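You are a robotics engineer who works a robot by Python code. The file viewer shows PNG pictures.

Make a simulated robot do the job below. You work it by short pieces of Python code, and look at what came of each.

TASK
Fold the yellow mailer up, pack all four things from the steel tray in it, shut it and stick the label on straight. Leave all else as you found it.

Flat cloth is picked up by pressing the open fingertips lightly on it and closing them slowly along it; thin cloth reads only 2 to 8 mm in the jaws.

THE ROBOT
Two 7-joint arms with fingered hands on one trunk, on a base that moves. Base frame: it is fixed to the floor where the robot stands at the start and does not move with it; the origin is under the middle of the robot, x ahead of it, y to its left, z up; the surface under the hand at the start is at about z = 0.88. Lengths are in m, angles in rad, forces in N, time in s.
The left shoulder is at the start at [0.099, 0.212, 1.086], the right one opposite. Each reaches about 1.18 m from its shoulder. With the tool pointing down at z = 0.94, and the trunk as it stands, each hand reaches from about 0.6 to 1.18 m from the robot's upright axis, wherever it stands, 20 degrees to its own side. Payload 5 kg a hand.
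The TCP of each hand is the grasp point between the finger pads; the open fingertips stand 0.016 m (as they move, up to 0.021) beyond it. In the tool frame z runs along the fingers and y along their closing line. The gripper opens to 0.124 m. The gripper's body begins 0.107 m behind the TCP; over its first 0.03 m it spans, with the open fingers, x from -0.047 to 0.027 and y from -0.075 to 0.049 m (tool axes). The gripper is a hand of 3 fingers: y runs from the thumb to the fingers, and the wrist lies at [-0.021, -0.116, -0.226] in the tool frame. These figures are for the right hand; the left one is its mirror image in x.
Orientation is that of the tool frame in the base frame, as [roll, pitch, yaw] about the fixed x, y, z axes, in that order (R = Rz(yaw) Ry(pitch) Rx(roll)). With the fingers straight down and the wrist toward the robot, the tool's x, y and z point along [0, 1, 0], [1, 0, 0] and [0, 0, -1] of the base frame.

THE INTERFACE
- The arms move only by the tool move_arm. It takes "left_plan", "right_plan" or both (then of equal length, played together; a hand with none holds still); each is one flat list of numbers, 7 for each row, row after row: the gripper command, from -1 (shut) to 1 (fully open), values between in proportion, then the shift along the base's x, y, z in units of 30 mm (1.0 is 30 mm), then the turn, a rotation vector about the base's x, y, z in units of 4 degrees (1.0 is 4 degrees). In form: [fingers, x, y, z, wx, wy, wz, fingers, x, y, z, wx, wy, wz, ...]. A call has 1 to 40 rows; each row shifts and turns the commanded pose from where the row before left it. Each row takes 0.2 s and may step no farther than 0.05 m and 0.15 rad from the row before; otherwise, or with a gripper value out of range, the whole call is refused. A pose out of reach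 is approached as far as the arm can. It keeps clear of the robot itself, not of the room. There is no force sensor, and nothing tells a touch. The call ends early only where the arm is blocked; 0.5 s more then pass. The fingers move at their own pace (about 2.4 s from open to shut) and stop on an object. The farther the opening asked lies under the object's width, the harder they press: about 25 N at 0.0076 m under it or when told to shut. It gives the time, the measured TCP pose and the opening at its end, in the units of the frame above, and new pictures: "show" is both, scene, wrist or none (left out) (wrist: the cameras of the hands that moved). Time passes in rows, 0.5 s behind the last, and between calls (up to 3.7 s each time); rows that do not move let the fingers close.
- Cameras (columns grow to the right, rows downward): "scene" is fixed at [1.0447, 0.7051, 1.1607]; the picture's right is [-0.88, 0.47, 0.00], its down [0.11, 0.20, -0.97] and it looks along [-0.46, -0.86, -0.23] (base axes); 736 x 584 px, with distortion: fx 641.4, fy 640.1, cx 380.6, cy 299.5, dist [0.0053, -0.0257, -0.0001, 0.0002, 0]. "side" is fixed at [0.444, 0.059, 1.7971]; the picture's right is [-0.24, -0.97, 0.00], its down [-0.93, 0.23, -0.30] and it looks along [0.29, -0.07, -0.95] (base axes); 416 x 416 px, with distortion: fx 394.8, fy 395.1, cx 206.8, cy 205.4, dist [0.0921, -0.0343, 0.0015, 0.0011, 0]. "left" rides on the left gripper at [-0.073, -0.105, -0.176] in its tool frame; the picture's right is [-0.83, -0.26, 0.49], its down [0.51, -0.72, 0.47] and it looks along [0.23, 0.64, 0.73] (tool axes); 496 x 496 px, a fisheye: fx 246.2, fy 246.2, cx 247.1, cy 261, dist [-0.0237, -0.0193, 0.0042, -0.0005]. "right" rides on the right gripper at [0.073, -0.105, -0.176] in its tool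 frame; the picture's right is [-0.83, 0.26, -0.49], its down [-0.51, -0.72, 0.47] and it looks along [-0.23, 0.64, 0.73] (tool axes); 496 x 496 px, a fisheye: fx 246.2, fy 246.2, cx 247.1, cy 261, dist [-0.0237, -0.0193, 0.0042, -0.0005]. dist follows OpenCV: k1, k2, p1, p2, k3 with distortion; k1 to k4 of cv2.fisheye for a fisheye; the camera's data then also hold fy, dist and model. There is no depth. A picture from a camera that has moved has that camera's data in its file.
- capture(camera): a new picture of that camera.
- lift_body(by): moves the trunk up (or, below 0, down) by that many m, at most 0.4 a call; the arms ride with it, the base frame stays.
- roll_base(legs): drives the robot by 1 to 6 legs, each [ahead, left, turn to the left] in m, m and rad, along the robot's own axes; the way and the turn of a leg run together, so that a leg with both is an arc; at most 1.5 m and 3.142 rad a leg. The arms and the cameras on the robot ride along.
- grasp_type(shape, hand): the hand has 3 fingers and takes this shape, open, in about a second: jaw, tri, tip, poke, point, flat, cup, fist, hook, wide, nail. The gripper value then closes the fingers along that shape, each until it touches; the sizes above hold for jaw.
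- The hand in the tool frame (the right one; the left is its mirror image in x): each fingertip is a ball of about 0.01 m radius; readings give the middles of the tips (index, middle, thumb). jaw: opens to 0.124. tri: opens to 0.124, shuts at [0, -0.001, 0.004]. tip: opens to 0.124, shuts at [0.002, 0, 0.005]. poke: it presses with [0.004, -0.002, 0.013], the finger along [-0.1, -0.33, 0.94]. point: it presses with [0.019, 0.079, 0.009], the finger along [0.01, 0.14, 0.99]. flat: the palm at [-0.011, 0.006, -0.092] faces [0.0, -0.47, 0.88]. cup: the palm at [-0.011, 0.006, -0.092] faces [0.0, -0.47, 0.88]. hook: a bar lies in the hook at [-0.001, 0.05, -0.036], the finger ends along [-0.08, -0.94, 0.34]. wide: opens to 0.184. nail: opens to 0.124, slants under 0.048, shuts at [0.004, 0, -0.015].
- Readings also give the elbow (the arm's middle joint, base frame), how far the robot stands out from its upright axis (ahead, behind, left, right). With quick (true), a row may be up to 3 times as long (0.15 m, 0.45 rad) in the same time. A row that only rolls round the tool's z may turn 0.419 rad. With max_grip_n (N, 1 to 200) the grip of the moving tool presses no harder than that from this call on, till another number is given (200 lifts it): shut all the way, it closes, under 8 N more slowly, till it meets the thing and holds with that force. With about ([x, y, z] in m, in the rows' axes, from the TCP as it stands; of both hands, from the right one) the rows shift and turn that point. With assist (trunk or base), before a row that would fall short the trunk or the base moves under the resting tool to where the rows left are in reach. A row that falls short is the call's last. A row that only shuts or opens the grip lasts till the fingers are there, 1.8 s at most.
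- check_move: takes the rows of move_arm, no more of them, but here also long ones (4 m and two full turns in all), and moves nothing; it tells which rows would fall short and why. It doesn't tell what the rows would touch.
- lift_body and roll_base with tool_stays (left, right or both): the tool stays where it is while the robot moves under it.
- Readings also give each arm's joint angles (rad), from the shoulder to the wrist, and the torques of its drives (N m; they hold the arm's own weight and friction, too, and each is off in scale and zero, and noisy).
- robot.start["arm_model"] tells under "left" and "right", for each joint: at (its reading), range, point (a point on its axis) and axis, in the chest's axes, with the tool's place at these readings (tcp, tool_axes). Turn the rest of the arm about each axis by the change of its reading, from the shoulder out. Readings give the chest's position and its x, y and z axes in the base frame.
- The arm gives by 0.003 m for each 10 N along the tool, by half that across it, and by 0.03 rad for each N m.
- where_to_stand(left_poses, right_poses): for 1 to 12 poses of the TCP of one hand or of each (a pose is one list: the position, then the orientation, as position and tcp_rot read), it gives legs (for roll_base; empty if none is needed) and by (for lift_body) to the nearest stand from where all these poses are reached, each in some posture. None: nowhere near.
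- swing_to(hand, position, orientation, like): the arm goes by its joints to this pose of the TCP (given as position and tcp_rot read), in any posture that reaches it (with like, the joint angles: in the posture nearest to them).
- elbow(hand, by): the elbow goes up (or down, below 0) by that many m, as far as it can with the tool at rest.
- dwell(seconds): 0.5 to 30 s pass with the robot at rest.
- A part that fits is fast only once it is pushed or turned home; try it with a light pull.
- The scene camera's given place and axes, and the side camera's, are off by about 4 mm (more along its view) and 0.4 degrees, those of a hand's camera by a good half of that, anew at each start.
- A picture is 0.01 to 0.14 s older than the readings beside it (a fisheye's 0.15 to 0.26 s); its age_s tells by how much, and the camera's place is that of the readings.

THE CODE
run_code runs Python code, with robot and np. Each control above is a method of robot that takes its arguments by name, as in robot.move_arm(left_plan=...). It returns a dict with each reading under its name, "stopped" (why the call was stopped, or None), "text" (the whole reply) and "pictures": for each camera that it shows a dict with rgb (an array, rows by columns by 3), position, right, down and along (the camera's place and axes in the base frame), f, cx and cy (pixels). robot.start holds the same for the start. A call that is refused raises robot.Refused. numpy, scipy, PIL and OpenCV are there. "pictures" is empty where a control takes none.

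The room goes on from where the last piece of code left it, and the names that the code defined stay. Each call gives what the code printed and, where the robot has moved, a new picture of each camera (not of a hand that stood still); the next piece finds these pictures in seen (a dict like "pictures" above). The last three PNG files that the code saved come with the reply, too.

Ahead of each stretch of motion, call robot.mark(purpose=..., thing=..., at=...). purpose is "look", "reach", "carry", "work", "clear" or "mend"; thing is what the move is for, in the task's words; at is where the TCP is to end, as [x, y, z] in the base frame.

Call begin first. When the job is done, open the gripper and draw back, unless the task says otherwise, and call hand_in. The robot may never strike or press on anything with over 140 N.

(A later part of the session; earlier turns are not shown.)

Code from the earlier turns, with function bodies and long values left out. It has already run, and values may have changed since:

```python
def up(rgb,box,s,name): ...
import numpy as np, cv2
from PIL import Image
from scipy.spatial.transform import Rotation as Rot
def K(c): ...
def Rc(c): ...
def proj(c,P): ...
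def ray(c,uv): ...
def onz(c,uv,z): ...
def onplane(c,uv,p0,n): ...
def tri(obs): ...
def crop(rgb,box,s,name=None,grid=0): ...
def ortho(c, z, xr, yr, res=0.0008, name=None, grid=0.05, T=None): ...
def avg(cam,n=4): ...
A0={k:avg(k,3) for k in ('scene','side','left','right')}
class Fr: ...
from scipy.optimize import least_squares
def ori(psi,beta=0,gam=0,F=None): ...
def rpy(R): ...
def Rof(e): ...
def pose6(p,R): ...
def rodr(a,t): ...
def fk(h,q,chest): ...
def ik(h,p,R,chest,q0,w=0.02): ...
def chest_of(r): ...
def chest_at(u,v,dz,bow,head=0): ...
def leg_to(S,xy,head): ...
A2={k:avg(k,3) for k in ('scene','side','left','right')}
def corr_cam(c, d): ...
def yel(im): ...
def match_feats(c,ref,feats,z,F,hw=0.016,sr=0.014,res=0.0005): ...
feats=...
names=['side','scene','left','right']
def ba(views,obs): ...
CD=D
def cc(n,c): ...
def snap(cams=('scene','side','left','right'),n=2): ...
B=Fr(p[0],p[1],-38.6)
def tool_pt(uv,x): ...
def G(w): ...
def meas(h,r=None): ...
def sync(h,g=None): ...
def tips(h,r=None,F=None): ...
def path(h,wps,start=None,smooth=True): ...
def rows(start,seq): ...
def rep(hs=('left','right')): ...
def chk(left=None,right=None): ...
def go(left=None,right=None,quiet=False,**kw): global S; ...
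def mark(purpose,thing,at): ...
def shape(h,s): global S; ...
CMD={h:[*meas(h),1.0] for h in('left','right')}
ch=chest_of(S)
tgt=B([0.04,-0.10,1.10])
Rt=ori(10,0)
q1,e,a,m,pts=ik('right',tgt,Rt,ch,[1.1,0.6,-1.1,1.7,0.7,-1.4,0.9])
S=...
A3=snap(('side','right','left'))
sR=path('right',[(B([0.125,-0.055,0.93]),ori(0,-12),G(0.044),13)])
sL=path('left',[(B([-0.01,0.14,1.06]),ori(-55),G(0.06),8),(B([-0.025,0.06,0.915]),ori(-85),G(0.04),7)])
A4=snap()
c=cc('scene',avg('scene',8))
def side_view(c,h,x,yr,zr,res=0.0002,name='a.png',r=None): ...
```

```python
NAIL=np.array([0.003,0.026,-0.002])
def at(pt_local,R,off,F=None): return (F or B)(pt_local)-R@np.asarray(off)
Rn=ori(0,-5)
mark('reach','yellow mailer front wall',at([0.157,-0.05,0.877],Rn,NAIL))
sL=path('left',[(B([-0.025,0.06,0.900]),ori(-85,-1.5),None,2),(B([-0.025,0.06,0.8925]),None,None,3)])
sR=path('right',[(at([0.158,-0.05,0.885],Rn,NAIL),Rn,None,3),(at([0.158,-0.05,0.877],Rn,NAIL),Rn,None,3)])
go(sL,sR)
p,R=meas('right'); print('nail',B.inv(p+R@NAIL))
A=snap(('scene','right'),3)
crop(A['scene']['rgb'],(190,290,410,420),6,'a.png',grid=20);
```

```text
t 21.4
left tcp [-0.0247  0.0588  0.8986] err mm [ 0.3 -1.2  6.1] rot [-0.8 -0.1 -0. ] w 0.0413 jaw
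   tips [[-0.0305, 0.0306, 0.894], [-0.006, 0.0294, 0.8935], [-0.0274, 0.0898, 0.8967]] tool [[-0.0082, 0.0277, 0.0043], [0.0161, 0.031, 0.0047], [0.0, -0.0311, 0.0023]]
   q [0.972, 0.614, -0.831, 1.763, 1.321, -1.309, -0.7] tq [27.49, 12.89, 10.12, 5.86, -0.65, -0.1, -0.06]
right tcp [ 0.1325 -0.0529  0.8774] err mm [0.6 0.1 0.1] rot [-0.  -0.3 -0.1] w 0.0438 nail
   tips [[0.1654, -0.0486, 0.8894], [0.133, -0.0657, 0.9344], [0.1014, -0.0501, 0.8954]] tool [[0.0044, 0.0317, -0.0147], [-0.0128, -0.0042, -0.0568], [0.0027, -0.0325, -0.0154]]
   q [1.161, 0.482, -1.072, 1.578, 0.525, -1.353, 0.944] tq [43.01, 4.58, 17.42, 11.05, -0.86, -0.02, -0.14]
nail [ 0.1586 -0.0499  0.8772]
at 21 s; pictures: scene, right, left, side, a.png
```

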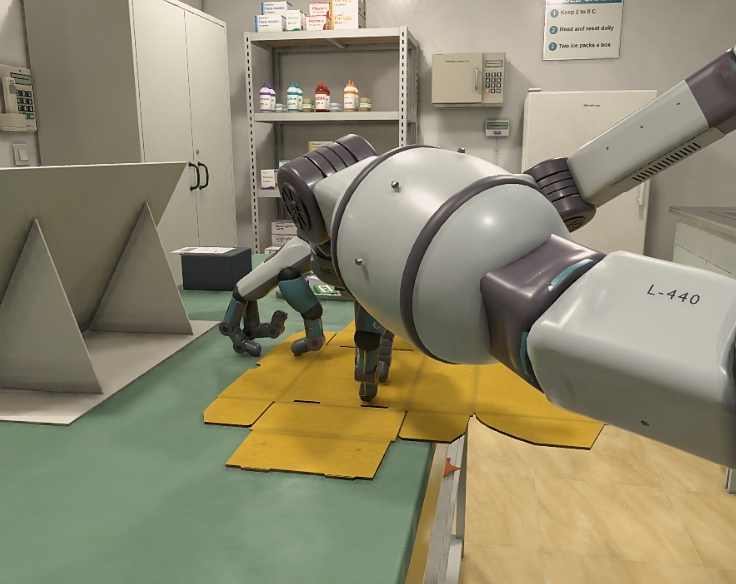

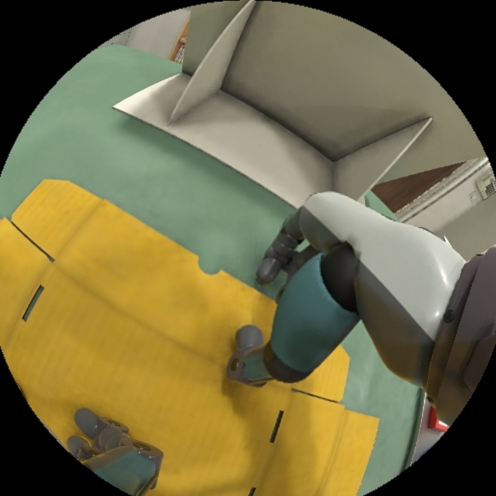

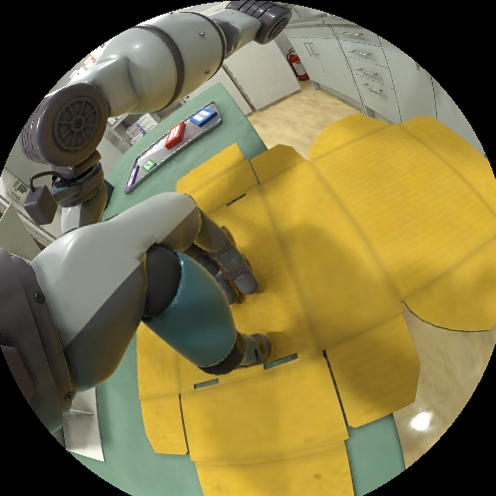

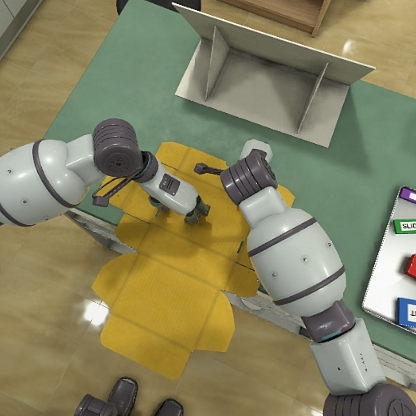

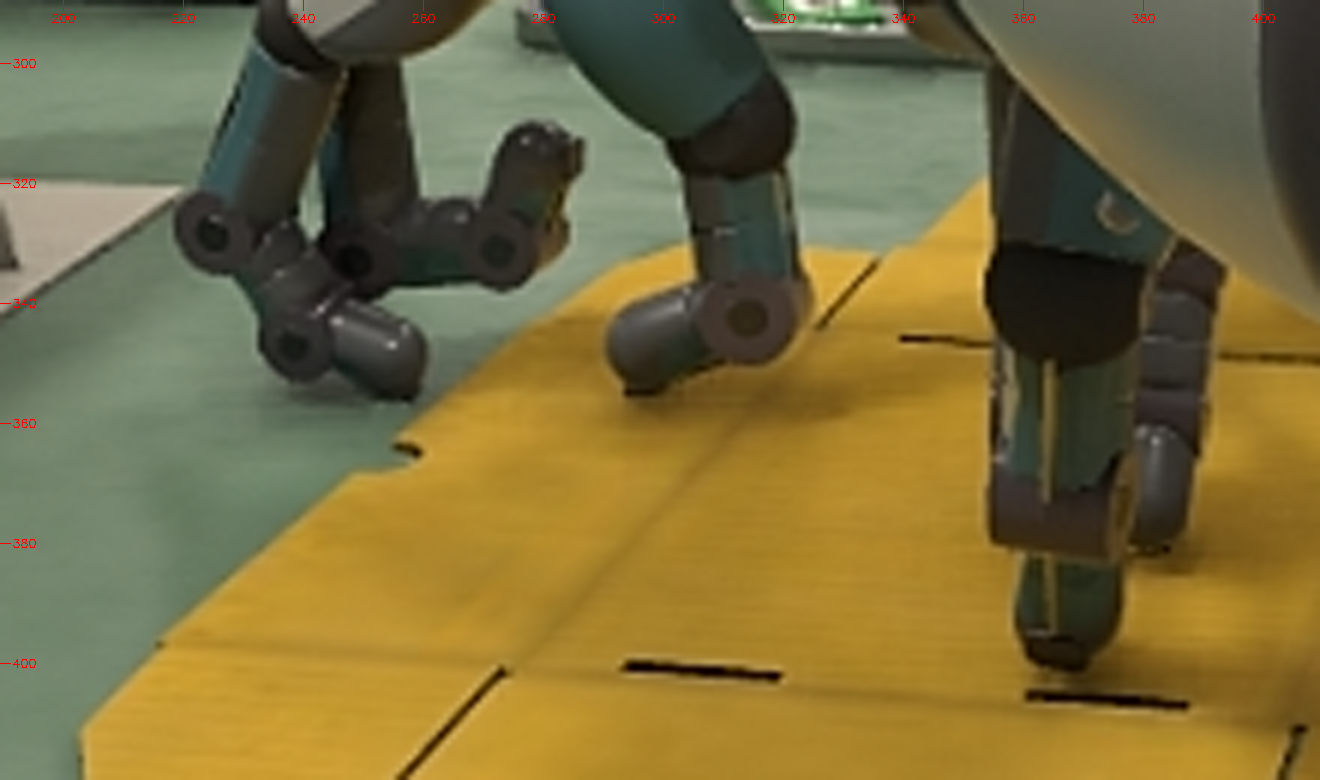

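```python
def arc_front(th,r,v,zc=0.878): 
    t=np.radians(th); return [0.074+r*np.cos(t),v,zc+r*np.sin(t)]
mark('work','yellow mailer front wall',at(arc_front(18,0.068,-0.05),Rn,NAIL))
sL=path('left',[(B([-0.025,0.06,0.8945]),None,None,2)])
sR=path('right',[(at([0.152,-0.05,0.8757],Rn,NAIL),Rn,None,2),(at([0.1415,-0.05,0.876],Rn,NAIL),Rn,None,4),(at(arc_front(6,0.0678,-0.05),Rn,NAIL),Rn,None,3),(at(arc_front(18,0.068,-0.05),Rn,NAIL),Rn,None,3)])
go(sL,sR)
p,R=meas('right'); print('nail',B.inv(p+R@NAIL))
A=snap(('scene','right'),3)
crop(A['scene']['rgb'],(190,290,410,440),6,'a.png',grid=20);
```

```text
t 24.9
left tcp [-0.0247  0.0592  0.8997] err mm [ 0.3 -0.8  5.2] rot [-0.6 -0.1 -0.2] w 0.0415 jaw
   tips [[-0.0313, 0.029, 0.894], [-0.0061, 0.0297, 0.8945], [-0.0273, 0.0902, 0.8979]] tool [[-0.0091, 0.0296, 0.0052], [0.0161, 0.031, 0.0047], [0.0, -0.0311, 0.0023]]
   q [0.974, 0.614, -0.833, 1.763, 1.321, -1.312, -0.7] tq [29.93, 12.82, 11.83, 7.57, -0.91, 0.75, 0.08]
right tcp [ 0.1124 -0.0528  0.899 ] err mm [-0.2  0.2 -0.3] rot [-0.  -0.3 -0.1] w 0.0435 nail
   tips [[0.146, -0.0501, 0.9107], [0.1128, -0.0656, 0.956], [0.0812, -0.05, 0.917]] tool [[0.0027, 0.0326, -0.0144], [-0.0128, -0.0042, -0.0568], [0.0027, -0.0325, -0.0154]]
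   q [1.166, 0.506, -1.068, 1.656, 0.538, -1.405, 0.97] tq [44.67, 5.17, 18.48, 10.55, -0.95, 0.14, -0.05]
nail [ 0.1384 -0.0498  0.8988]
at 25 s; pictures: scene, right, side, a.png
```

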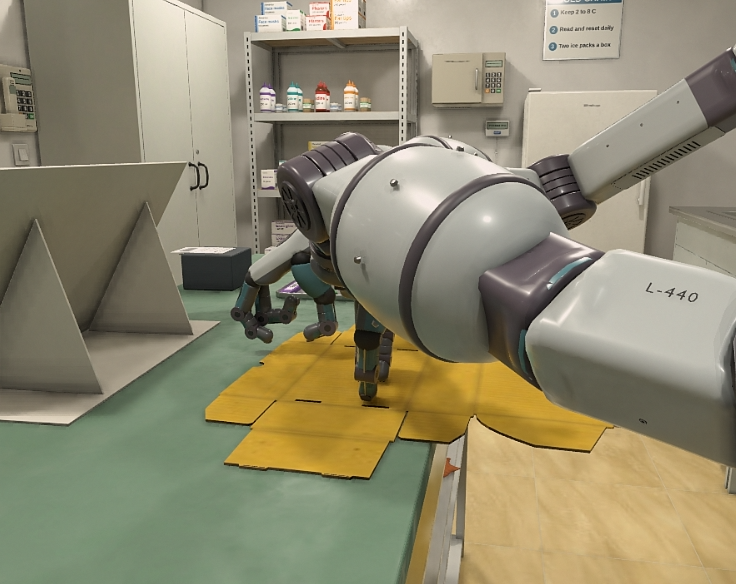

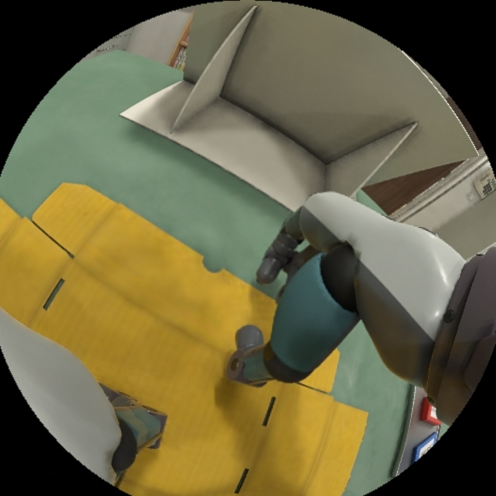

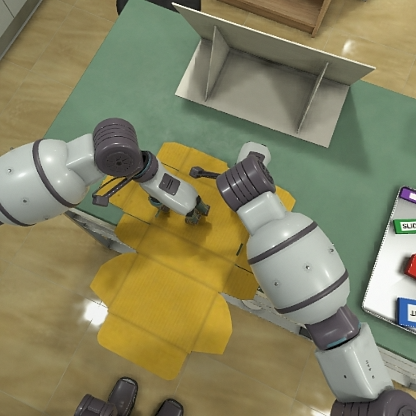

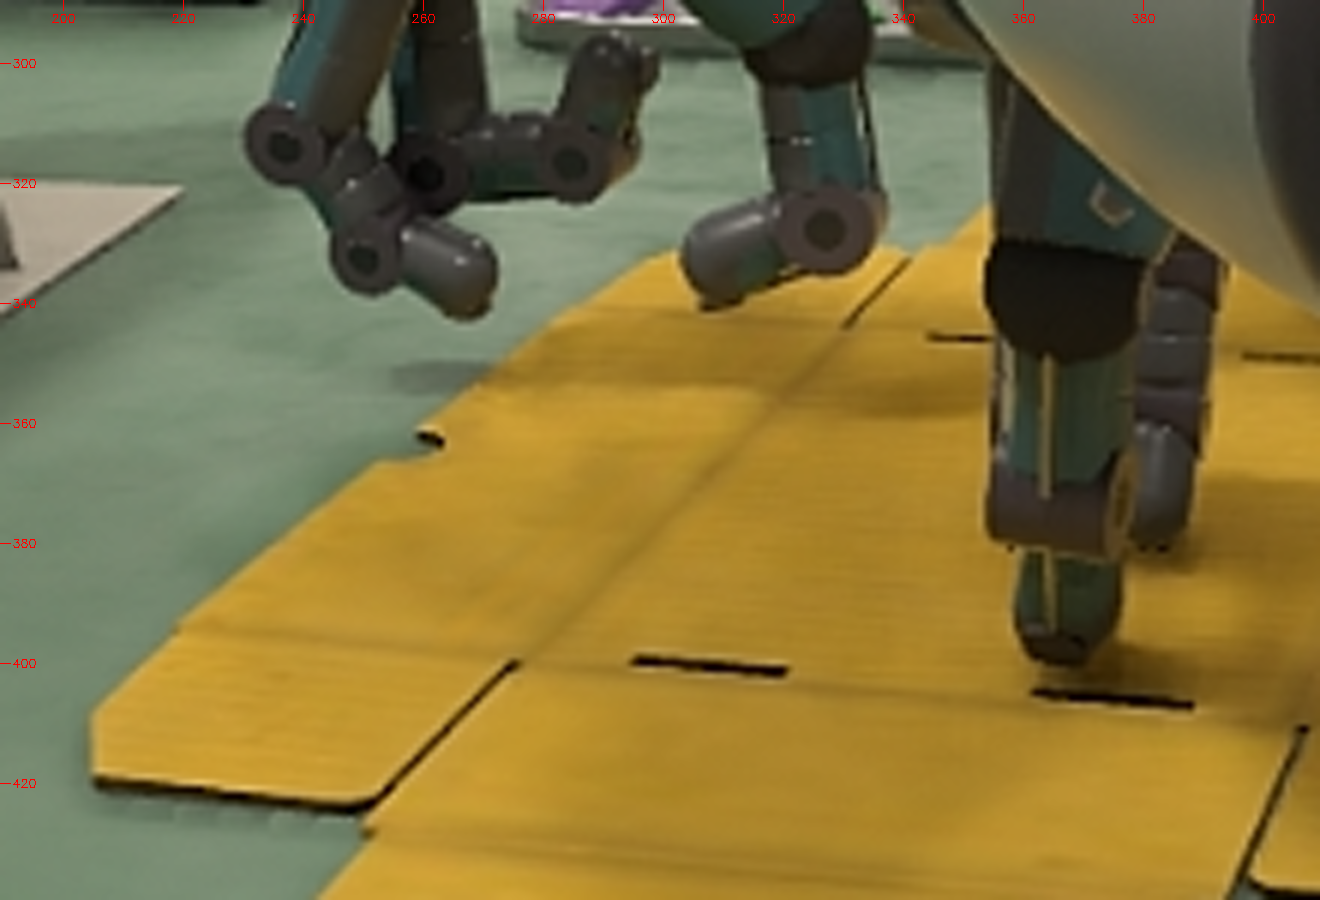

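```python
lib5=r'''
ZM=0.8795   # mid-plane of the card
def Hm(axis,ang,p):
    T=np.eye(4); R=Rot.from_rotvec(np.array(axis,float)*np.radians(ang)).as_matrix(); T[:3,:3]=R; p=np.array([p[0],p[1],0.]); T[:3,3]=p-R@p; return T
def panels(a):
    g=lambda k:a.get(k,0); P={}
    I=np.eye(4)
    P['base']=(I,[(0.074,0.1135),(0.074,-0.1135),(-0.074,-0.1135),(-0.074,0.1135)])
    Tf=Hm([0,-1,0],g('front'),(0.074,0)); Tb=Hm([0,1,0],g('back'),(-0.074,0))
    P['front']=(Tf,[(0.074,0.111),(0.147,0.111),(0.147,0.011),(0.1395,0.0075),(0.1365,0),(0.1395,-0.0075),(0.147,-0.011),(0.147,-0.111),(0.074,-0.111)])
    P['back']=(Tb,[(-0.074,0.111),(-0.1495,0.111),(-0.1495,-0.111),(-0.074,-0.111)])
    Tl=Tb@Hm([0,1,0],g('lid'),(-0.1495,0)); P['lid']=(Tl,[(-0.1495,0.103),(-0.293,0.103),(-0.293,-0.103),(-0.1495,-0.103)])
    P['tuck']=(Tl@Hm([0,1,0],g('tuck'),(-0.293,0)),[(-0.293,0.098),(-0.339,0.098),(-0.354,0.092),(-0.361,0.076),(-0.361,-0.076),(-0.354,-0.092),(-0.339,-0.098),(-0.293,-0.098)])
    for s,n in((1,'L'),(-1,'R')):
        m=lambda L:[(u,s*v) for u,v in L]
        P['fe'+n]=(Tf@Hm([s,0,0],g('fe'+n),(0,s*0.111)),m([(0.078,0.111),(0.078,0.181),(0.128,0.181),(0.142,0.155),(0.1445,0.111)]))
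        P['be'+n]=(Tb@Hm([s,0,0],g('be'+n),(0,s*0.111)),m([(-0.078,0.111),(-0.078,0.181),(-0.130,0.181),(-0.144,0.155),(-0.147,0.111)]))
        P['d'+n]=(Tl@Hm([s,0,0],g('d'+n),(0,s*0.103)),m([(-0.151,0.103),(-0.156,0.118),(-0.168,0.135),(-0.188,0.152),(-0.214,0.167),(-0.263,0.167),(-0.286,0.103)]))
        Ts=Hm([s,0,0],g('s'+n),(0,s*0.1135)); P['s'+n]=(Ts,m([(0.0755,0.1135),(0.0755,0.188),(-0.0755,0.188),(-0.0755,0.1135)]))
        a1=a.get('t'+n,g('i'+n)/2); Tt=Ts@Hm([s,0,0],a1,(0,s*0.188)); Ti=Tt@Hm([s,0,0],g('i'+n)-a1,(0,s*0.1955))
        P['t'+n]=(Tt,m([(0.072,0.188),(0.072,0.1955),(-0.072,0.1955),(-0.072,0.188)]))
        P['i'+n]=(Ti,m([(0.072,0.1955),(0.0685,0.267),(-0.0695,0.267),(-0.072,0.1955)]))
        for k,u in(('a',0.0395),('b',-0.0395)):
            P['slot'+n+k]=(I,m([(u+0.0155,0.105),(u+0.0155,0.110),(u-0.0155,0.110),(u-0.0155,0.105)]))
    return P
def ppt(a,name,uv,off=0.,P=None):
    T=(P or panels(a))[name][0]; q=T@np.array([uv[0],uv[1],off,1.]); return q[:3]+[0,0,ZM]
def polys(a,F,off=0.):
    return {k:F((np.c_[np.array(L),np.full(len(L),off),np.ones(len(L))]@T.T)[:,:3]+[0,0,ZM]) for k,(T,L) in panels(a).items()}
def overlay(c,a,F,box=None,s=3,name='a.png',only=None,grid=20,extra=()):
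    H,W=c['rgb'].shape[:2]
    if box is None:
        uv=np.concatenate([proj(c,p) for k,p in polys(a,F).items() if only is None or k in only]); uv=uv[(uv>-50).all(1)&(uv<900).all(1)]
        box=(max(0,int(uv[:,0].min())-15),max(0,int(uv[:,1].min())-15),min(W,int(uv[:,0].max())+15),min(H,int(uv[:,1].max())+15))
    im=crop(c['rgb'],box,s,None,grid); ov=im.copy()
    f=lambda p:((proj(c,p)-np.array(box[:2])+0.5)*s-0.5)
    for k,p in polys(a,F).items():
        if only is not None and k not in only: continue
        q=np.concatenate([np.linspace(p[i],p[(i+1)%len(p)],8) for i in range(len(p))]); uv=f(q)
        if np.abs(uv).max()>2e4: continue
        cv2.polylines(ov,[(uv*16).astype(np.int32)],True,(0,0,255),1,cv2.LINE_AA,4)
    for e in extra: cv2.circle(ov,tuple(f(np.array(e)).astype(int)),3,(255,0,0),-1)
    im=cv2.addWeighted(im,0.4,ov,0.6,0)
    if name: Image.fromarray(im).save(name)
    return im
def fit(obs,a,F,free,pose=True):
    """obs: (cam, panel, (u,v) on the flat blank, pixel)"""
    def un(x):
        a2=dict(a); a2.update({k:x[3+i] for i,k in enumerate(free)}); return a2,Fr(F.o[0]+x[0],F.o[1]+x[1],F.deg+x[2])
    def f(x):
        a2,F2=un(x); P=panels(a2)
        return np.concatenate([proj(c,F2(ppt(a2,n,uv,0,P)))-px for c,n,uv,px in obs]+[x[:3]*(np.array([30,30,0.1]) if pose else 1e4)])
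    s=least_squares(f,np.r_[0,0,0,[a.get(k,0) for k in free]],x_scale=np.r_[0.001,0.001,1,np.ones(len(free))])
    a2,F2=un(s.x); print('res',s.fun[:-3].round(1)); print({k:round(a2[k],1) for k in free},'pose in B',B.inv(F2.o),round(F2.deg-B.deg,2)); return a2,F2
'''
open('lib5.py','w').write(lib5); exec(lib5)
A=snap()
def refit_flat(A,F,cams,ref=cc('side',A2['side']),idx=None):
    src=[];dst=[]
    for n in cams:
        c=A[n]
        for i,(u,v) in enumerate(feats):
            if idx is not None and i not in idx: continue
            hw,sr,res=0.016,0.016,0.0005
            t=yel(ortho(ref,0.880,(u-hw,u+hw),(v-hw,v+hw),res,grid=0,T=B)); o=ortho(c,0.880,(u-hw-sr,u+hw+sr),(v-hw-sr,v+hw+sr),res,grid=0,T=F)
            if (o.sum(-1)<12).mean()>0.01: continue
            m=cv2.matchTemplate(yel(o),t,cv2.TM_CCOEFF_NORMED); _,mx,_,(a,b)=cv2.minMaxLoc(m)
            if mx>0.8: src.append((u,v)); dst.append((u+sr-b*res,v+sr-a*res)); print(n,i,(u,v),round(mx,2),np.round((np.array(dst[-1])-src[-1])*1000,1))
    src=np.array(src);dst=np.array(dst)
    f=lambda x:(src@Rot.from_euler('z',x[2]).as_matrix()[:2,:2].T+x[:2]-dst).ravel()
    x=least_squares(f,[0,0,0],loss='cauchy',f_scale=0.001).x; o=F([x[0],x[1],0]); F2=Fr(o[0],o[1],F.deg+np.degrees(x[2])); print('pose in B',B.inv(F2.o),F2.deg-B.deg); return F2
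F=refit_flat(A,B,('left','right','side'))
overlay(A['scene'],{},F,(190,300,480,490),5,'a.png'); overlay(A['right'],{},F,(0,160,400,496),3.5,'b.png');
```

```text
left 4 (0.14, 0.0) 0.85 [11. 16.]
left 5 (0.13, 0.178) 0.99 [ 7.  -7.5]
left 9 (0.066, -0.263) 0.98 [ -4.5 -14.5]
left 10 (-0.068, -0.263) 0.99 [ -6.  -10.5]
left 11 (0.075, 0.184) 0.98 [ 5. -7.]
left 12 (0.075, -0.184) 0.86 [-13.   1.]
left 13 (-0.075, 0.184) 0.97 [ 3. -3.]
left 14 (-0.075, -0.184) 0.99 [-5.5 -7.5]
right 0 (0.039, 0.107) 0.81 [-1. -3.]
right 2 (0.039, -0.107) 0.84 [-5.5 -4. ]
right 4 (0.14, 0.0) 0.98 [-2. -6.]
right 5 (0.13, 0.178) 0.99 [ 1. -4.]
right 6 (0.13, -0.178) 0.91 [ -9.  -11.5]
right 9 (0.066, -0.263) 0.99 [-9. -9.]
right 12 (0.075, -0.184) 0.98 [-7.5 -7. ]
side 4 (0.14, 0.0) 0.84 [ 4. 16.]
side 5 (0.13, 0.178) 1.0 [ 0.5 -4. ]
side 6 (0.13, -0.178) 1.0 [-7.  -4.5]
side 8 (-0.068, 0.263) 0.97 [6.5 1. ]
side 13 (-0.075, 0.184) 1.0 [1.5 0.5]
pose in B [-0.0027 -0.0023  0.    ] -1.361719496098786
at 25 s; pictures: a.png, b.png
```

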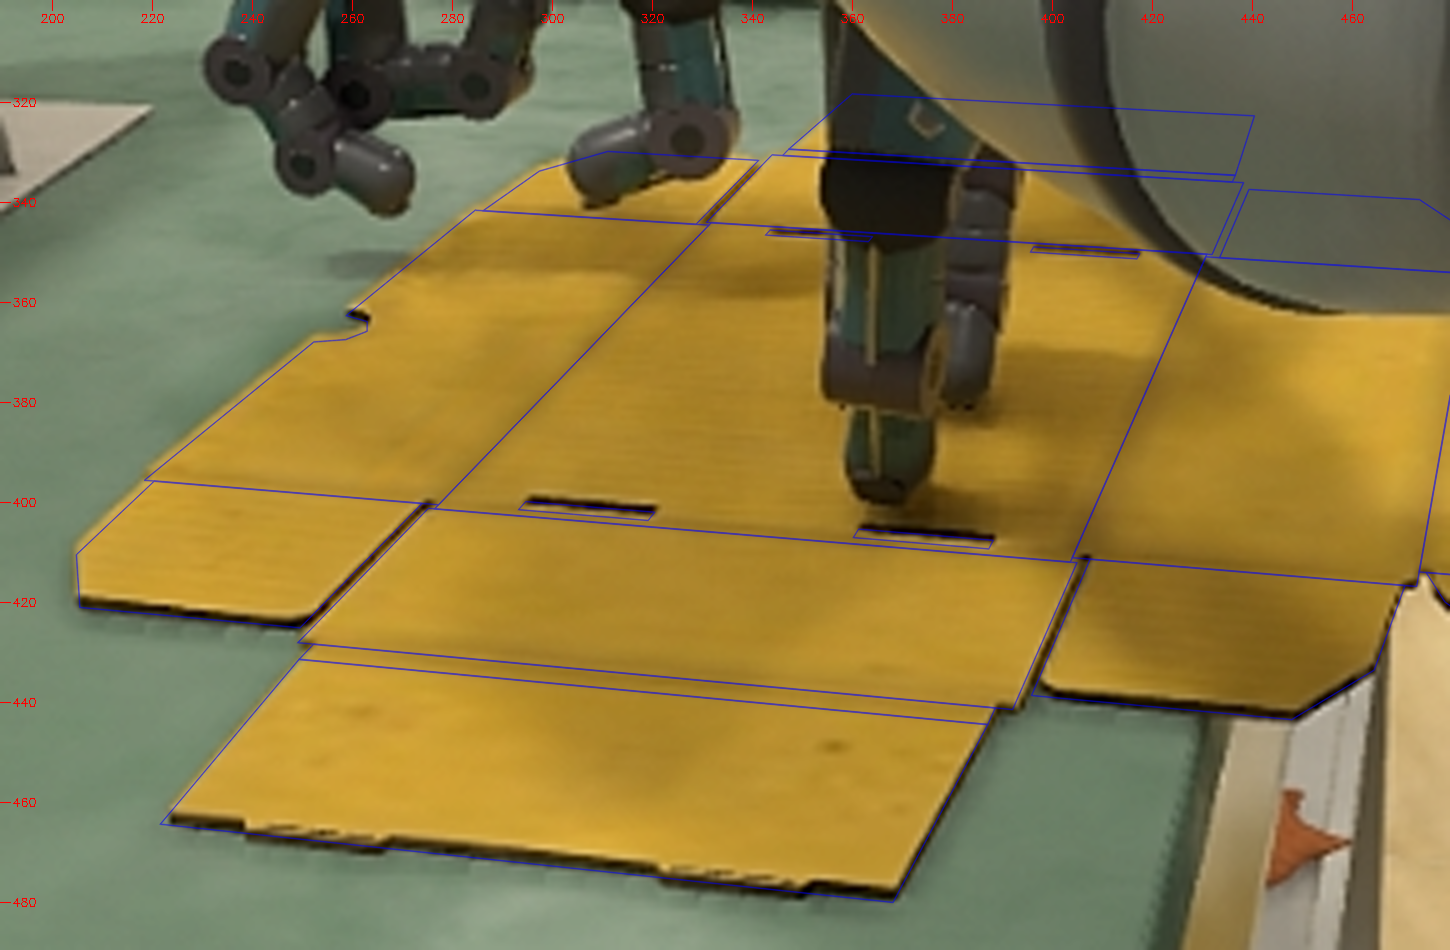

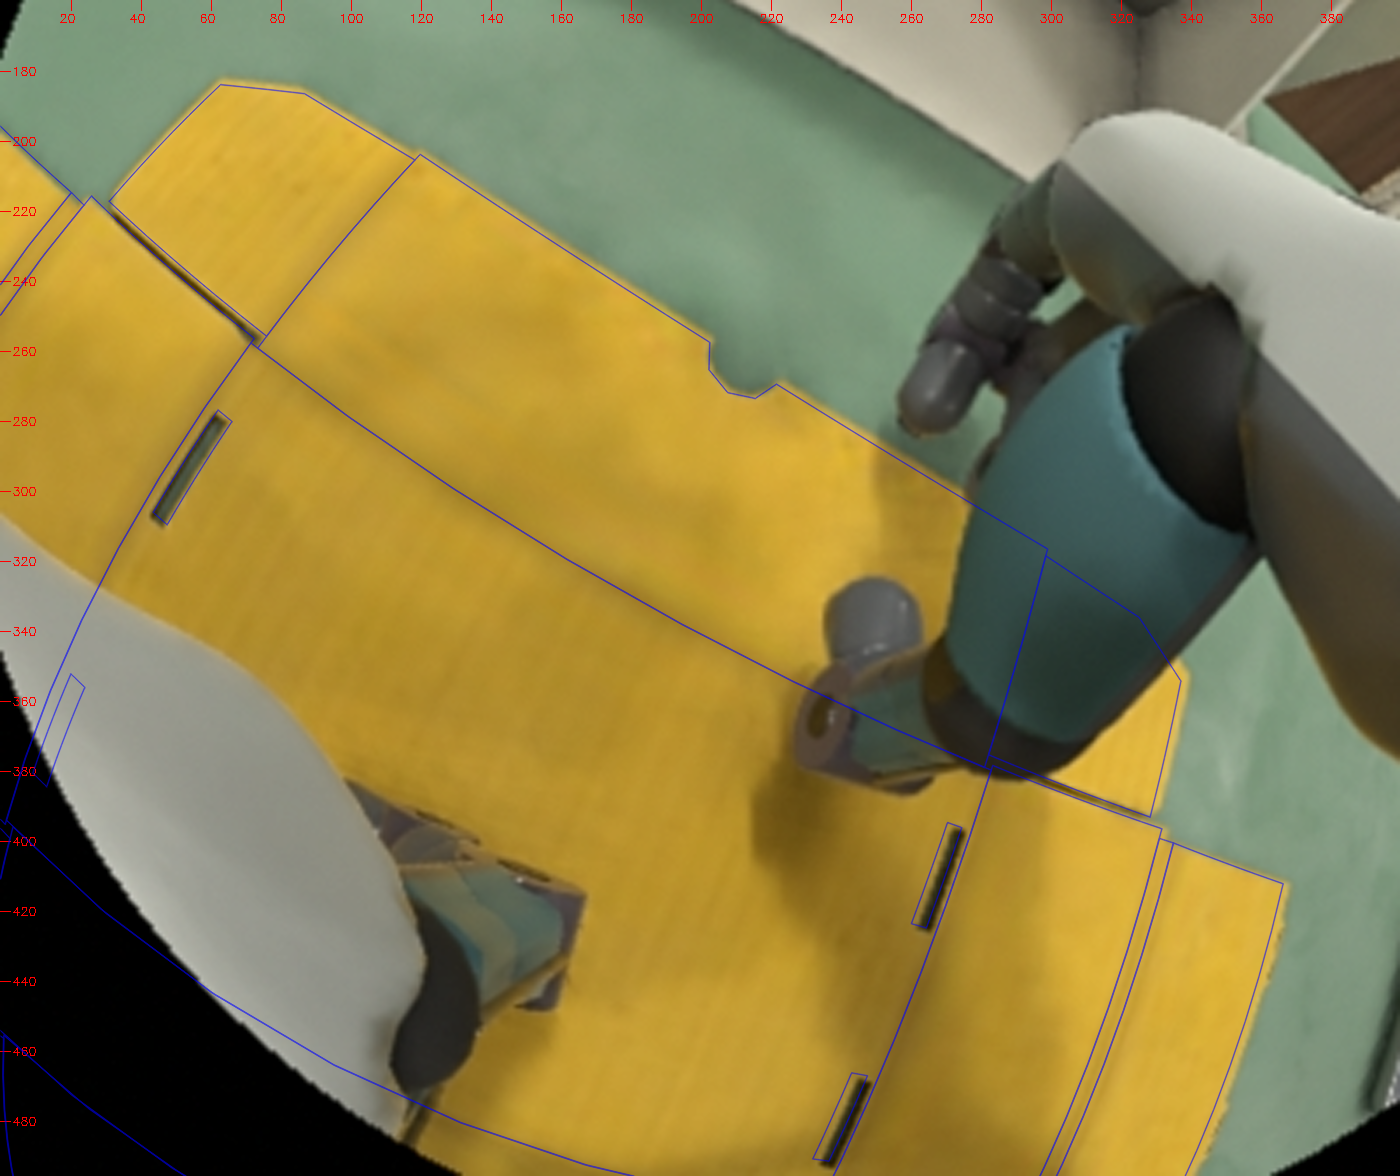

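```python
ref=cc('side',A2['side'])
feats2=feats+[(0.075,0.1135),(0.075,-0.1135),(-0.075,0.1135),(-0.075,-0.1135),(-0.13,0.18),(-0.13,-0.18)]
vs=[('side',ref),('scene',cc('scene',A0['scene']))]+[(h,cc(h,A_[h])) for A_ in(A0,A2) for h in('left','right')]+[('right',A3['right']),('right',A4['right']),('left',A4['left'])]
ob=[match_feats(c,ref,feats2,0.880,B,hw=0.014,sr=0.009) for n,c in vs]
for (n,c),o in zip(vs,ob): print(n,{i:tuple(((B.inv(onz(c,o[i],0.880))[:2]-feats2[i])*1000).round(1).tolist()) for i in o})
```

```text
side {0: (0.0, -0.0), 1: (0.0, -0.0), 2: (-0.0, -0.0), 3: (-0.0, -0.0), 4: (0.0, 0.0), 5: (-0.0, -0.0), 6: (-0.0, 0.0), 7: (-0.0, -0.0), 8: (0.0, -0.0), 9: (-0.0, 0.0), 10: (0.0, 0.0), 11: (0.0, 0.0), 12: (0.0, -0.0), 13: (-0.0, 0.0), 14: (-0.0, -0.0), 15: (0.0, -0.0), 16: (-0.0, 0.0), 17: (-0.0, 0.0), 18: (0.0, 0.0), 19: (-0.0, -0.0), 20: (0.0, 0.0)}
scene {4: (1.8, -0.3), 5: (-1.1, 0.0), 6: (0.0, -1.5), 7: (0.5, -1.0), 8: (0.2, -0.8), 9: (-0.2, -1.3), 10: (0.4, -1.5), 11: (0.4, 0.6), 12: (-0.4, 0.6), 13: (-0.2, -0.1), 14: (0.1, -0.7), 19: (1.7, -1.7), 20: (-1.9, 1.3)}
left {0: (0.1, -0.9), 1: (0.1, -0.8), 4: (-0.2, -0.9), 5: (0.3, -1.1), 7: (0.2, -1.0), 8: (-0.0, -1.1), 11: (-0.4, -0.7), 13: (0.2, -1.4), 17: (0.5, -2.5), 19: (1.2, -2.1)}
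right {2: (-0.0, -0.4), 4: (1.2, -0.1), 5: (1.0, 0.1), 6: (0.3, -0.5), 7: (0.4, -0.7), 9: (0.5, -0.6), 10: (0.2, -0.6), 11: (0.8, -0.6), 12: (0.7, -0.4), 14: (0.3, -0.5)}
left {0: (-0.9, 0.7), 1: (-1.4, 0.8), 4: (-1.3, 1.0), 5: (-1.4, 0.4), 6: (-1.5, 1.1), 7: (-1.7, -0.2), 8: (-1.4, -0.1), 9: (-1.9, 1.2), 11: (-1.5, 0.2), 12: (-1.6, 1.4), 13: (-1.3, 0.2), 15: (-1.3, 0.4), 16: (-1.6, 0.9), 17: (-1.8, 0.5), 18: (-1.7, -2.5), 19: (-1.6, -0.3)}
right {0: (0.2, -3.0), 1: (-1.4, -3.1), 2: (-0.3, -1.1), 3: (-0.8, -0.9), 4: (0.0, -1.3), 5: (-0.5, -1.6), 6: (-0.4, -1.0), 7: (-0.7, -2.0), 9: (0.2, -0.6), 10: (-0.3, -0.9), 11: (-0.4, -1.7), 12: (-0.2, -1.0), 14: (-0.3, -0.9), 15: (-0.6, -1.7), 17: (-0.3, -1.5), 18: (-0.3, -3.0), 20: (-2.2, -1.1)}
right {0: (0.7, -0.9), 1: (0.3, -0.9), 2: (0.8, -0.7), 3: (0.9, -0.5), 4: (0.7, -0.4), 5: (0.3, -0.6), 6: (1.4, -0.9), 7: (-0.1, -1.1), 9: (1.0, -5.0), 10: (0.7, -2.4), 11: (-0.0, -0.7), 13: (0.3, -1.2), 14: (0.8, -1.6), 17: (0.8, -1.2), 20: (-1.0, 0.6)}
right {0: (2.0, 0.2), 2: (1.4, -0.8), 4: (1.3, 0.1), 5: (1.0, 0.4), 9: (1.4, -3.6), 11: (0.4, 0.1), 12: (1.8, -1.9)}
left {1: (5.4, -2.2), 5: (7.2, -2.1), 9: (4.8, -7.6), 10: (4.3, -6.0), 11: (5.7, -1.9), 13: (4.0, -1.8), 14: (4.2, -4.8), 19: (4.7, -4.1), 20: (3.0, -3.4)}
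at 25 s; pictures: none, as the robot has not moved
```

```python
def ba2(views,obs,feats):
    nf=len(feats); nv=len(views)
    def unpack(x): return {n:x[6*i:6*i+6] for i,n in enumerate(names)}, x[24], x[25:25+2*nf].reshape(-1,2), x[25+2*nf:].reshape(-1,6)
    def f(x):
        D,z,P,E=unpack(x); r=[]
        for k,((n,c),o) in enumerate(zip(views,obs)):
            c2=corr_cam(c,D[n]+E[k]); idx=list(o)
            r.append(((proj(c2,B(np.c_[P[idx],np.full(len(idx),z)]))-np.array([o[i] for i in idx]))/(0.35 if n!='scene' else 0.8)).ravel())
            r.append(E[k]/(np.r_[[0.0004]*3,[0.001]*3] if n in('left','right') else 1e-5))
        for n in names:
            s=1 if n in('side','scene') else 0.7
            r.append((D[n]+CD[n])/(s*np.array([0.003,0.003,0.005,0.005,0.005,0.005])))
        r.append([(z-0.8805)/0.001])
        return np.concatenate(r)
    s=least_squares(f,np.r_[np.zeros(24),0.880,np.ravel(feats),np.zeros(6*nv)],loss='soft_l1',x_scale=0.003)
    return unpack(s.x),s
(D2,z0,PF,E),s=ba2(vs,ob,feats2)
print({k:(D2[k]+CD[k]) for k in names}); print(z0,s.cost,len(s.fun)); print(((PF-np.array(feats2))*1000).round(1).T); print(E*1000)
```

```text
{'side': array([ 0.    ,  0.0014, -0.0028, -0.0014,  0.001 ,  0.0044]), 'scene': array([ 0.0013, -0.0015,  0.003 , -0.001 , -0.0009, -0.0002]), 'left': array([ 0.0002, -0.0004,  0.0045,  0.0005,  0.0001, -0.0054]), 'right': array([-0.0011,  0.0024, -0.0005, -0.0022, -0.0043, -0.0031])}
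0.880539095128192 38.41773627404679 315
[[ 1.9  1.7  1.5  1.7  1.4  1.1  1.4  1.   1.2  1.5  2.   0.8  1.7  1.2  1.9  1.3  1.5  1.7  1.9  2.5  1.1]
 [-2.4 -2.2 -1.9 -1.8 -1.8 -2.4 -1.8 -2.8 -3.3 -2.1 -2.  -2.4 -1.9 -2.8 -2.1 -2.5 -1.9 -3.  -3.7 -4.3 -1.2]]
[[ 0.      0.     -0.     -0.      0.      0.    ]
 [ 0.     -0.      0.     -0.     -0.     -0.    ]
 [-0.0239  0.0607 -0.0368 -0.0893  0.1005 -0.015 ]
 [-0.1959  0.0992 -0.0535 -0.3975 -0.5697 -1.0853]
 [-0.0976 -0.2317  0.1138  1.0689 -0.6098 -0.4214]
 [ 0.035  -0.2193  0.1381  0.6667  0.4252  0.2283]
 [ 0.0732  0.0331  0.031  -0.1215  0.0031  0.1168]
 [ 0.034   0.1266 -0.1201 -0.2217 -0.1222  0.2128]
 [ 0.1332  0.1328 -0.0367 -0.7544  0.475   0.1665]]
at 25 s; pictures: none, as the robot has not moved
```

```python
CD={k:CD[k]+D2[k] for k in names}
p=B([0.0015,-0.0022,0]); B=Fr(p[0],p[1],B.deg); ZM=0.8795
REF=cc('side',A2['side'])
A=snap(); F=refit_flat(A,B,('left','right','side'),ref=REF,idx=[5,6,8,9,10,11,13,14])
PT=np.array([0.019,0.079,0.009])
mark('mend','yellow mailer front wall',F([-0.165,0.06,0.893]))
sL=path('left',[(F([-0.04,0.06,0.915]),None,None,2),(F([-0.15,0.06,0.915]),ori(-85,0,F=F),None,4),(F([-0.165,0.06,0.900]),None,None,3),(F([-0.166,0.06,0.8925]),None,None,4)])
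Rp=ori(0,-30,F=F)
sR=path('right',[(at([0.175,-0.05,0.96],Rp,PT,F),Rp,None,7)])
chk(sL,sR); go(sL,sR)
shape('right','point'); rep(('right',))
A=snap()
overlay(A['scene'],{},F,(170,230,480,490),4.5,'a.png');
```

```text
left 5 (0.13, 0.178) 0.99 [ 0. -6.]
left 9 (0.066, -0.263) 0.98 [ -9. -11.]
left 10 (-0.068, -0.263) 0.99 [-10.  -8.]
left 11 (0.075, 0.184) 0.98 [-1. -5.]
left 13 (-0.075, 0.184) 0.97 [-1.  -1.5]
left 14 (-0.075, -0.184) 0.99 [-9. -5.]
right 5 (0.13, 0.178) 0.99 [ 0. -4.]
right 6 (0.13, -0.178) 0.92 [-11.   -9.5]
right 9 (0.066, -0.263) 0.99 [-11.  -6.]
side 5 (0.13, 0.178) 1.0 [ 0.5 -4. ]
side 6 (0.13, -0.178) 1.0 [-7.  -4.5]
side 8 (-0.068, 0.263) 0.97 [6.5 0.5]
side 13 (-0.075, 0.184) 1.0 [1.  0.5]
pose in B [-0.0041 -0.0026  0.    ] -1.3290830382579273
check: every row is in reach
left fingertips at the last pose, as now bent (base frame): [[0.582, 0.133, 0.888], [0.601, 0.119, 0.889], [0.624, 0.178, 0.89]]
right fingertips at the last pose, as now bent (base frame): [[0.765, -0.145, 1.004], [0.746, -0.151, 1.059], [0.722, -0.11, 1.038]]
t 28.2
left tcp [-0.1683  0.0622  0.8931] err mm [0.4 1.  0.6] rot [0.3 0.1 0.2] w 0.0396 jaw
   tips [[-0.1746, 0.0315, 0.8878], [-0.1501, 0.0338, 0.8878], [-0.1704, 0.0933, 0.8909]] tool [[-0.0083, 0.0303, 0.0052], [0.0163, 0.0296, 0.0051], [0.0, -0.0311, 0.0023]]
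   q [0.789, 0.768, -0.829, 2.121, 1.243, -1.248, -0.538] tq [26.32, 14.82, 13.98, 9.75, 0.39, 1.17, 0.33]
right tcp [ 0.1056 -0.0734  1.0068] err mm [ 0.2  0.8 -0.5] rot [ 0.1 -0.3  0.3] w 0.0434 nail
   tips [[0.1411, -0.0714, 1.0032], [0.1298, -0.0867, 1.0582], [0.085, -0.0704, 1.0363]] tool [[0.0027, 0.0326, -0.0144], [-0.0128, -0.0042, -0.0568], [0.0027, -0.0325, -0.0154]]
   q [1.36, 0.429, -0.963, 1.429, 0.969, -1.77, 0.799] tq [50.04, 4.31, 18.28, 9.41, -0.38, -0.38, -0.09]
right tcp [ 0.1054 -0.0741  1.0059] err mm [ 0.   0.1 -1.4] rot [ 0.1 -0.3  0.3] w 0.0001 point
   tips [[0.1776, -0.0559, 0.9671], [0.1297, -0.0887, 1.0673], [0.1572, -0.0514, 1.0159]] tool [[0.0195, 0.0817, -0.0019], [-0.0141, -0.0091, -0.0655], [0.0237, 0.0397, -0.0342]]
   q [1.358, 0.429, -0.963, 1.433, 0.969, -1.772, 0.801] tq [50.75, 3.41, 17.85, 9.61, -0.48, -0.16, -0.07]
at 30 s; pictures: scene, right, left, side, a.png
```

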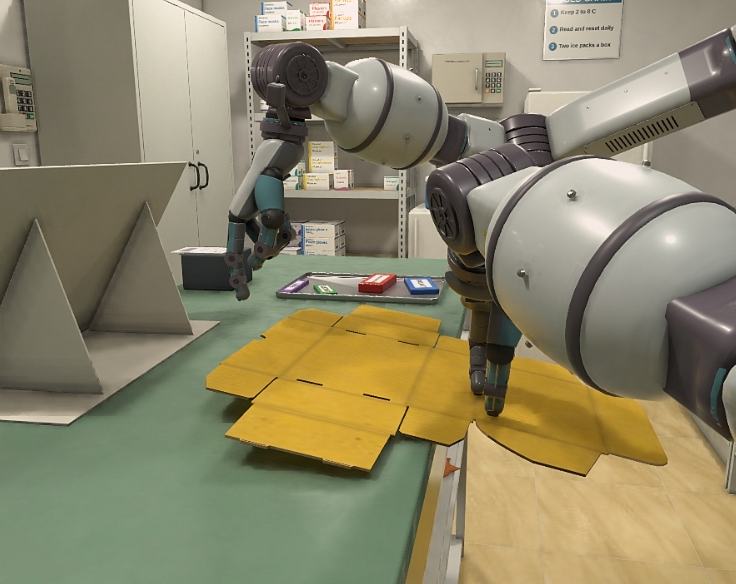

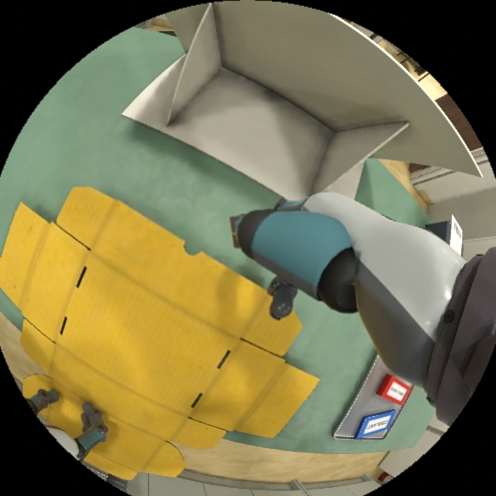

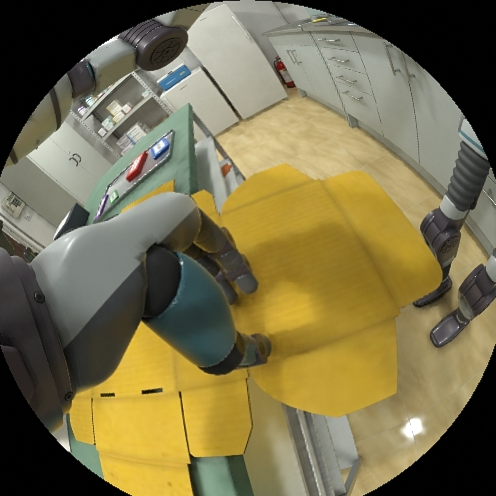

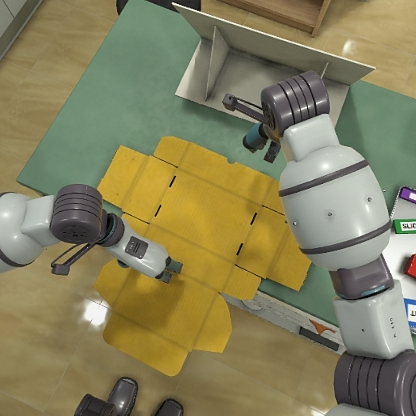

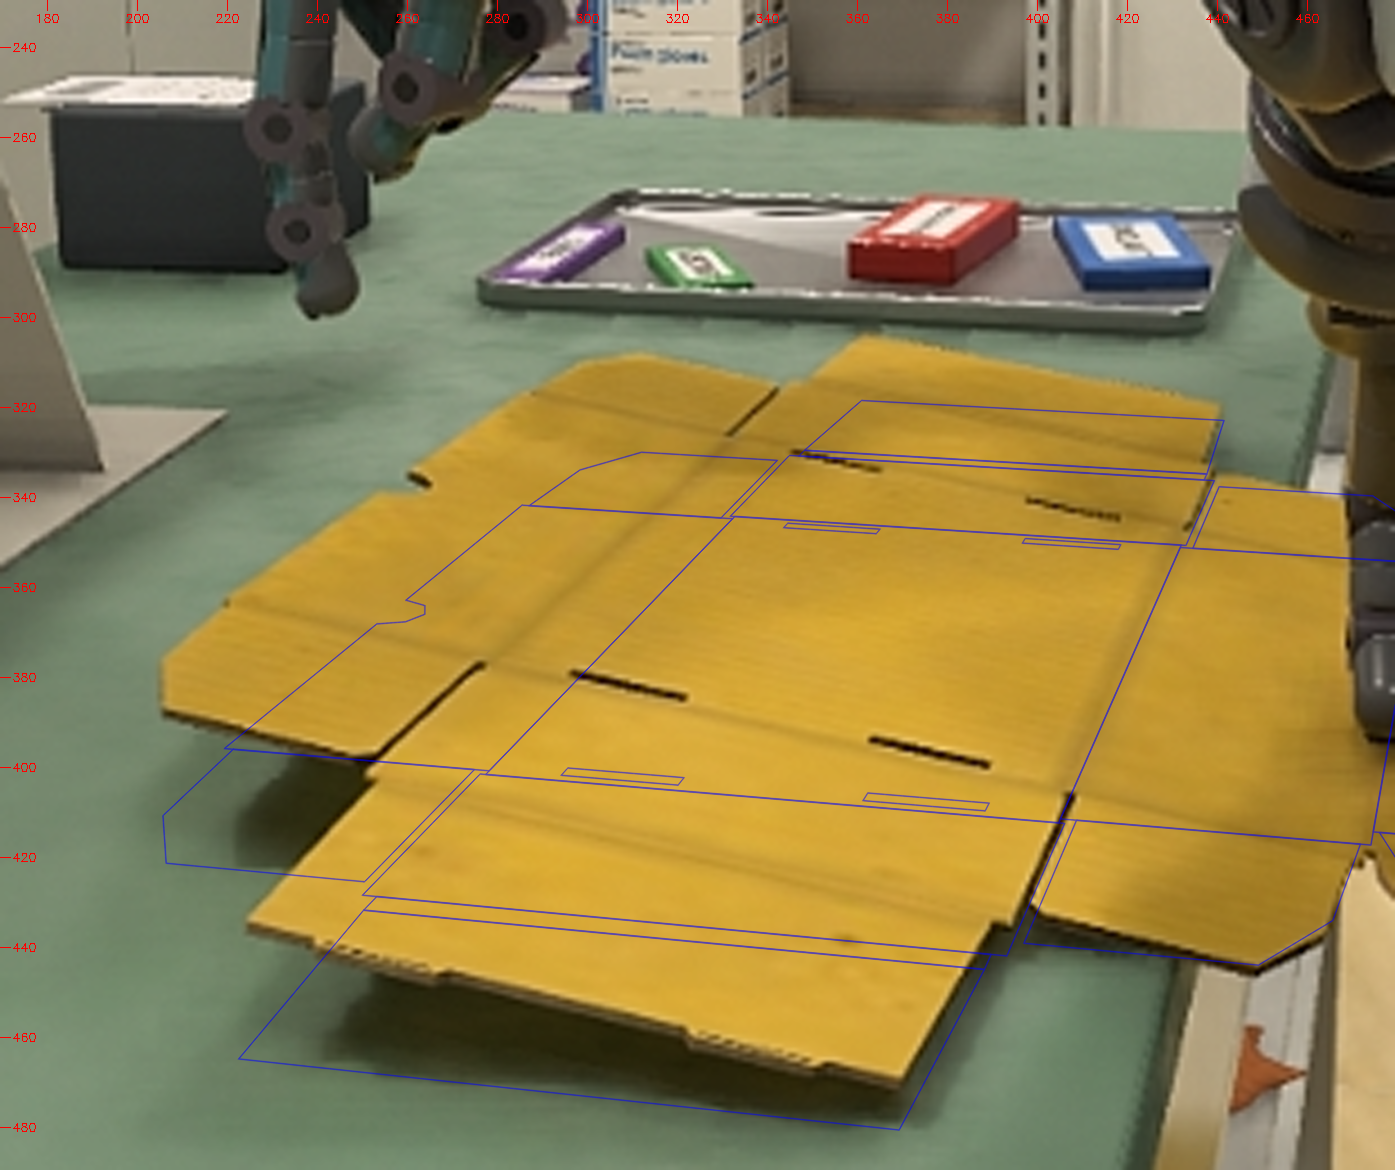

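```python
shape('right','hook'); rep(('right',))
c=cc('scene',avg('scene',6))
side_view(c,'right',0.009,(-0.11,0.11),(-0.2,0.03))
A=snap(('right','side'))
print(tri([(c,(205,377.5)),(A['right'],(73,187))]))
for uv,pt in(((220,363.5),(0.147,0.111)),((260,335),(0.147,-0.011)),((288,316.5),(0.147,-0.111))):
    print(F.inv(onplane(c,uv,F([0,pt[1],0]),F.R[:,1])))
```

```text
right tcp [ 0.1054 -0.0741  1.0058] err mm [ 0.1  0.1 -1.5] rot [ 0.1 -0.3  0.3] w 0.0398 hook
   tips [[0.1536, -0.063, 1.001], [0.1541, -0.0899, 0.9878], [0.1846, -0.0137, 1.0215]] tool [[0.0119, 0.044, -0.0196], [-0.015, 0.0514, -0.0086], [0.0618, 0.06, -0.0523]]
   q [1.358, 0.429, -0.963, 1.433, 0.969, -1.772, 0.801] tq [49.85, 3.78, 17.18, 9.93, -0.38, -0.07, -0.09]
(array([0.9051, 0.0536, 0.9271]), [array([1.7, 0.4]), array([ 0.3, -1.4])])
[0.1437 0.111  0.9197]
[ 0.1448 -0.011   0.919 ]
[ 0.1417 -0.111   0.9191]
at 31 s; pictures: scene, right, side, a.png
```

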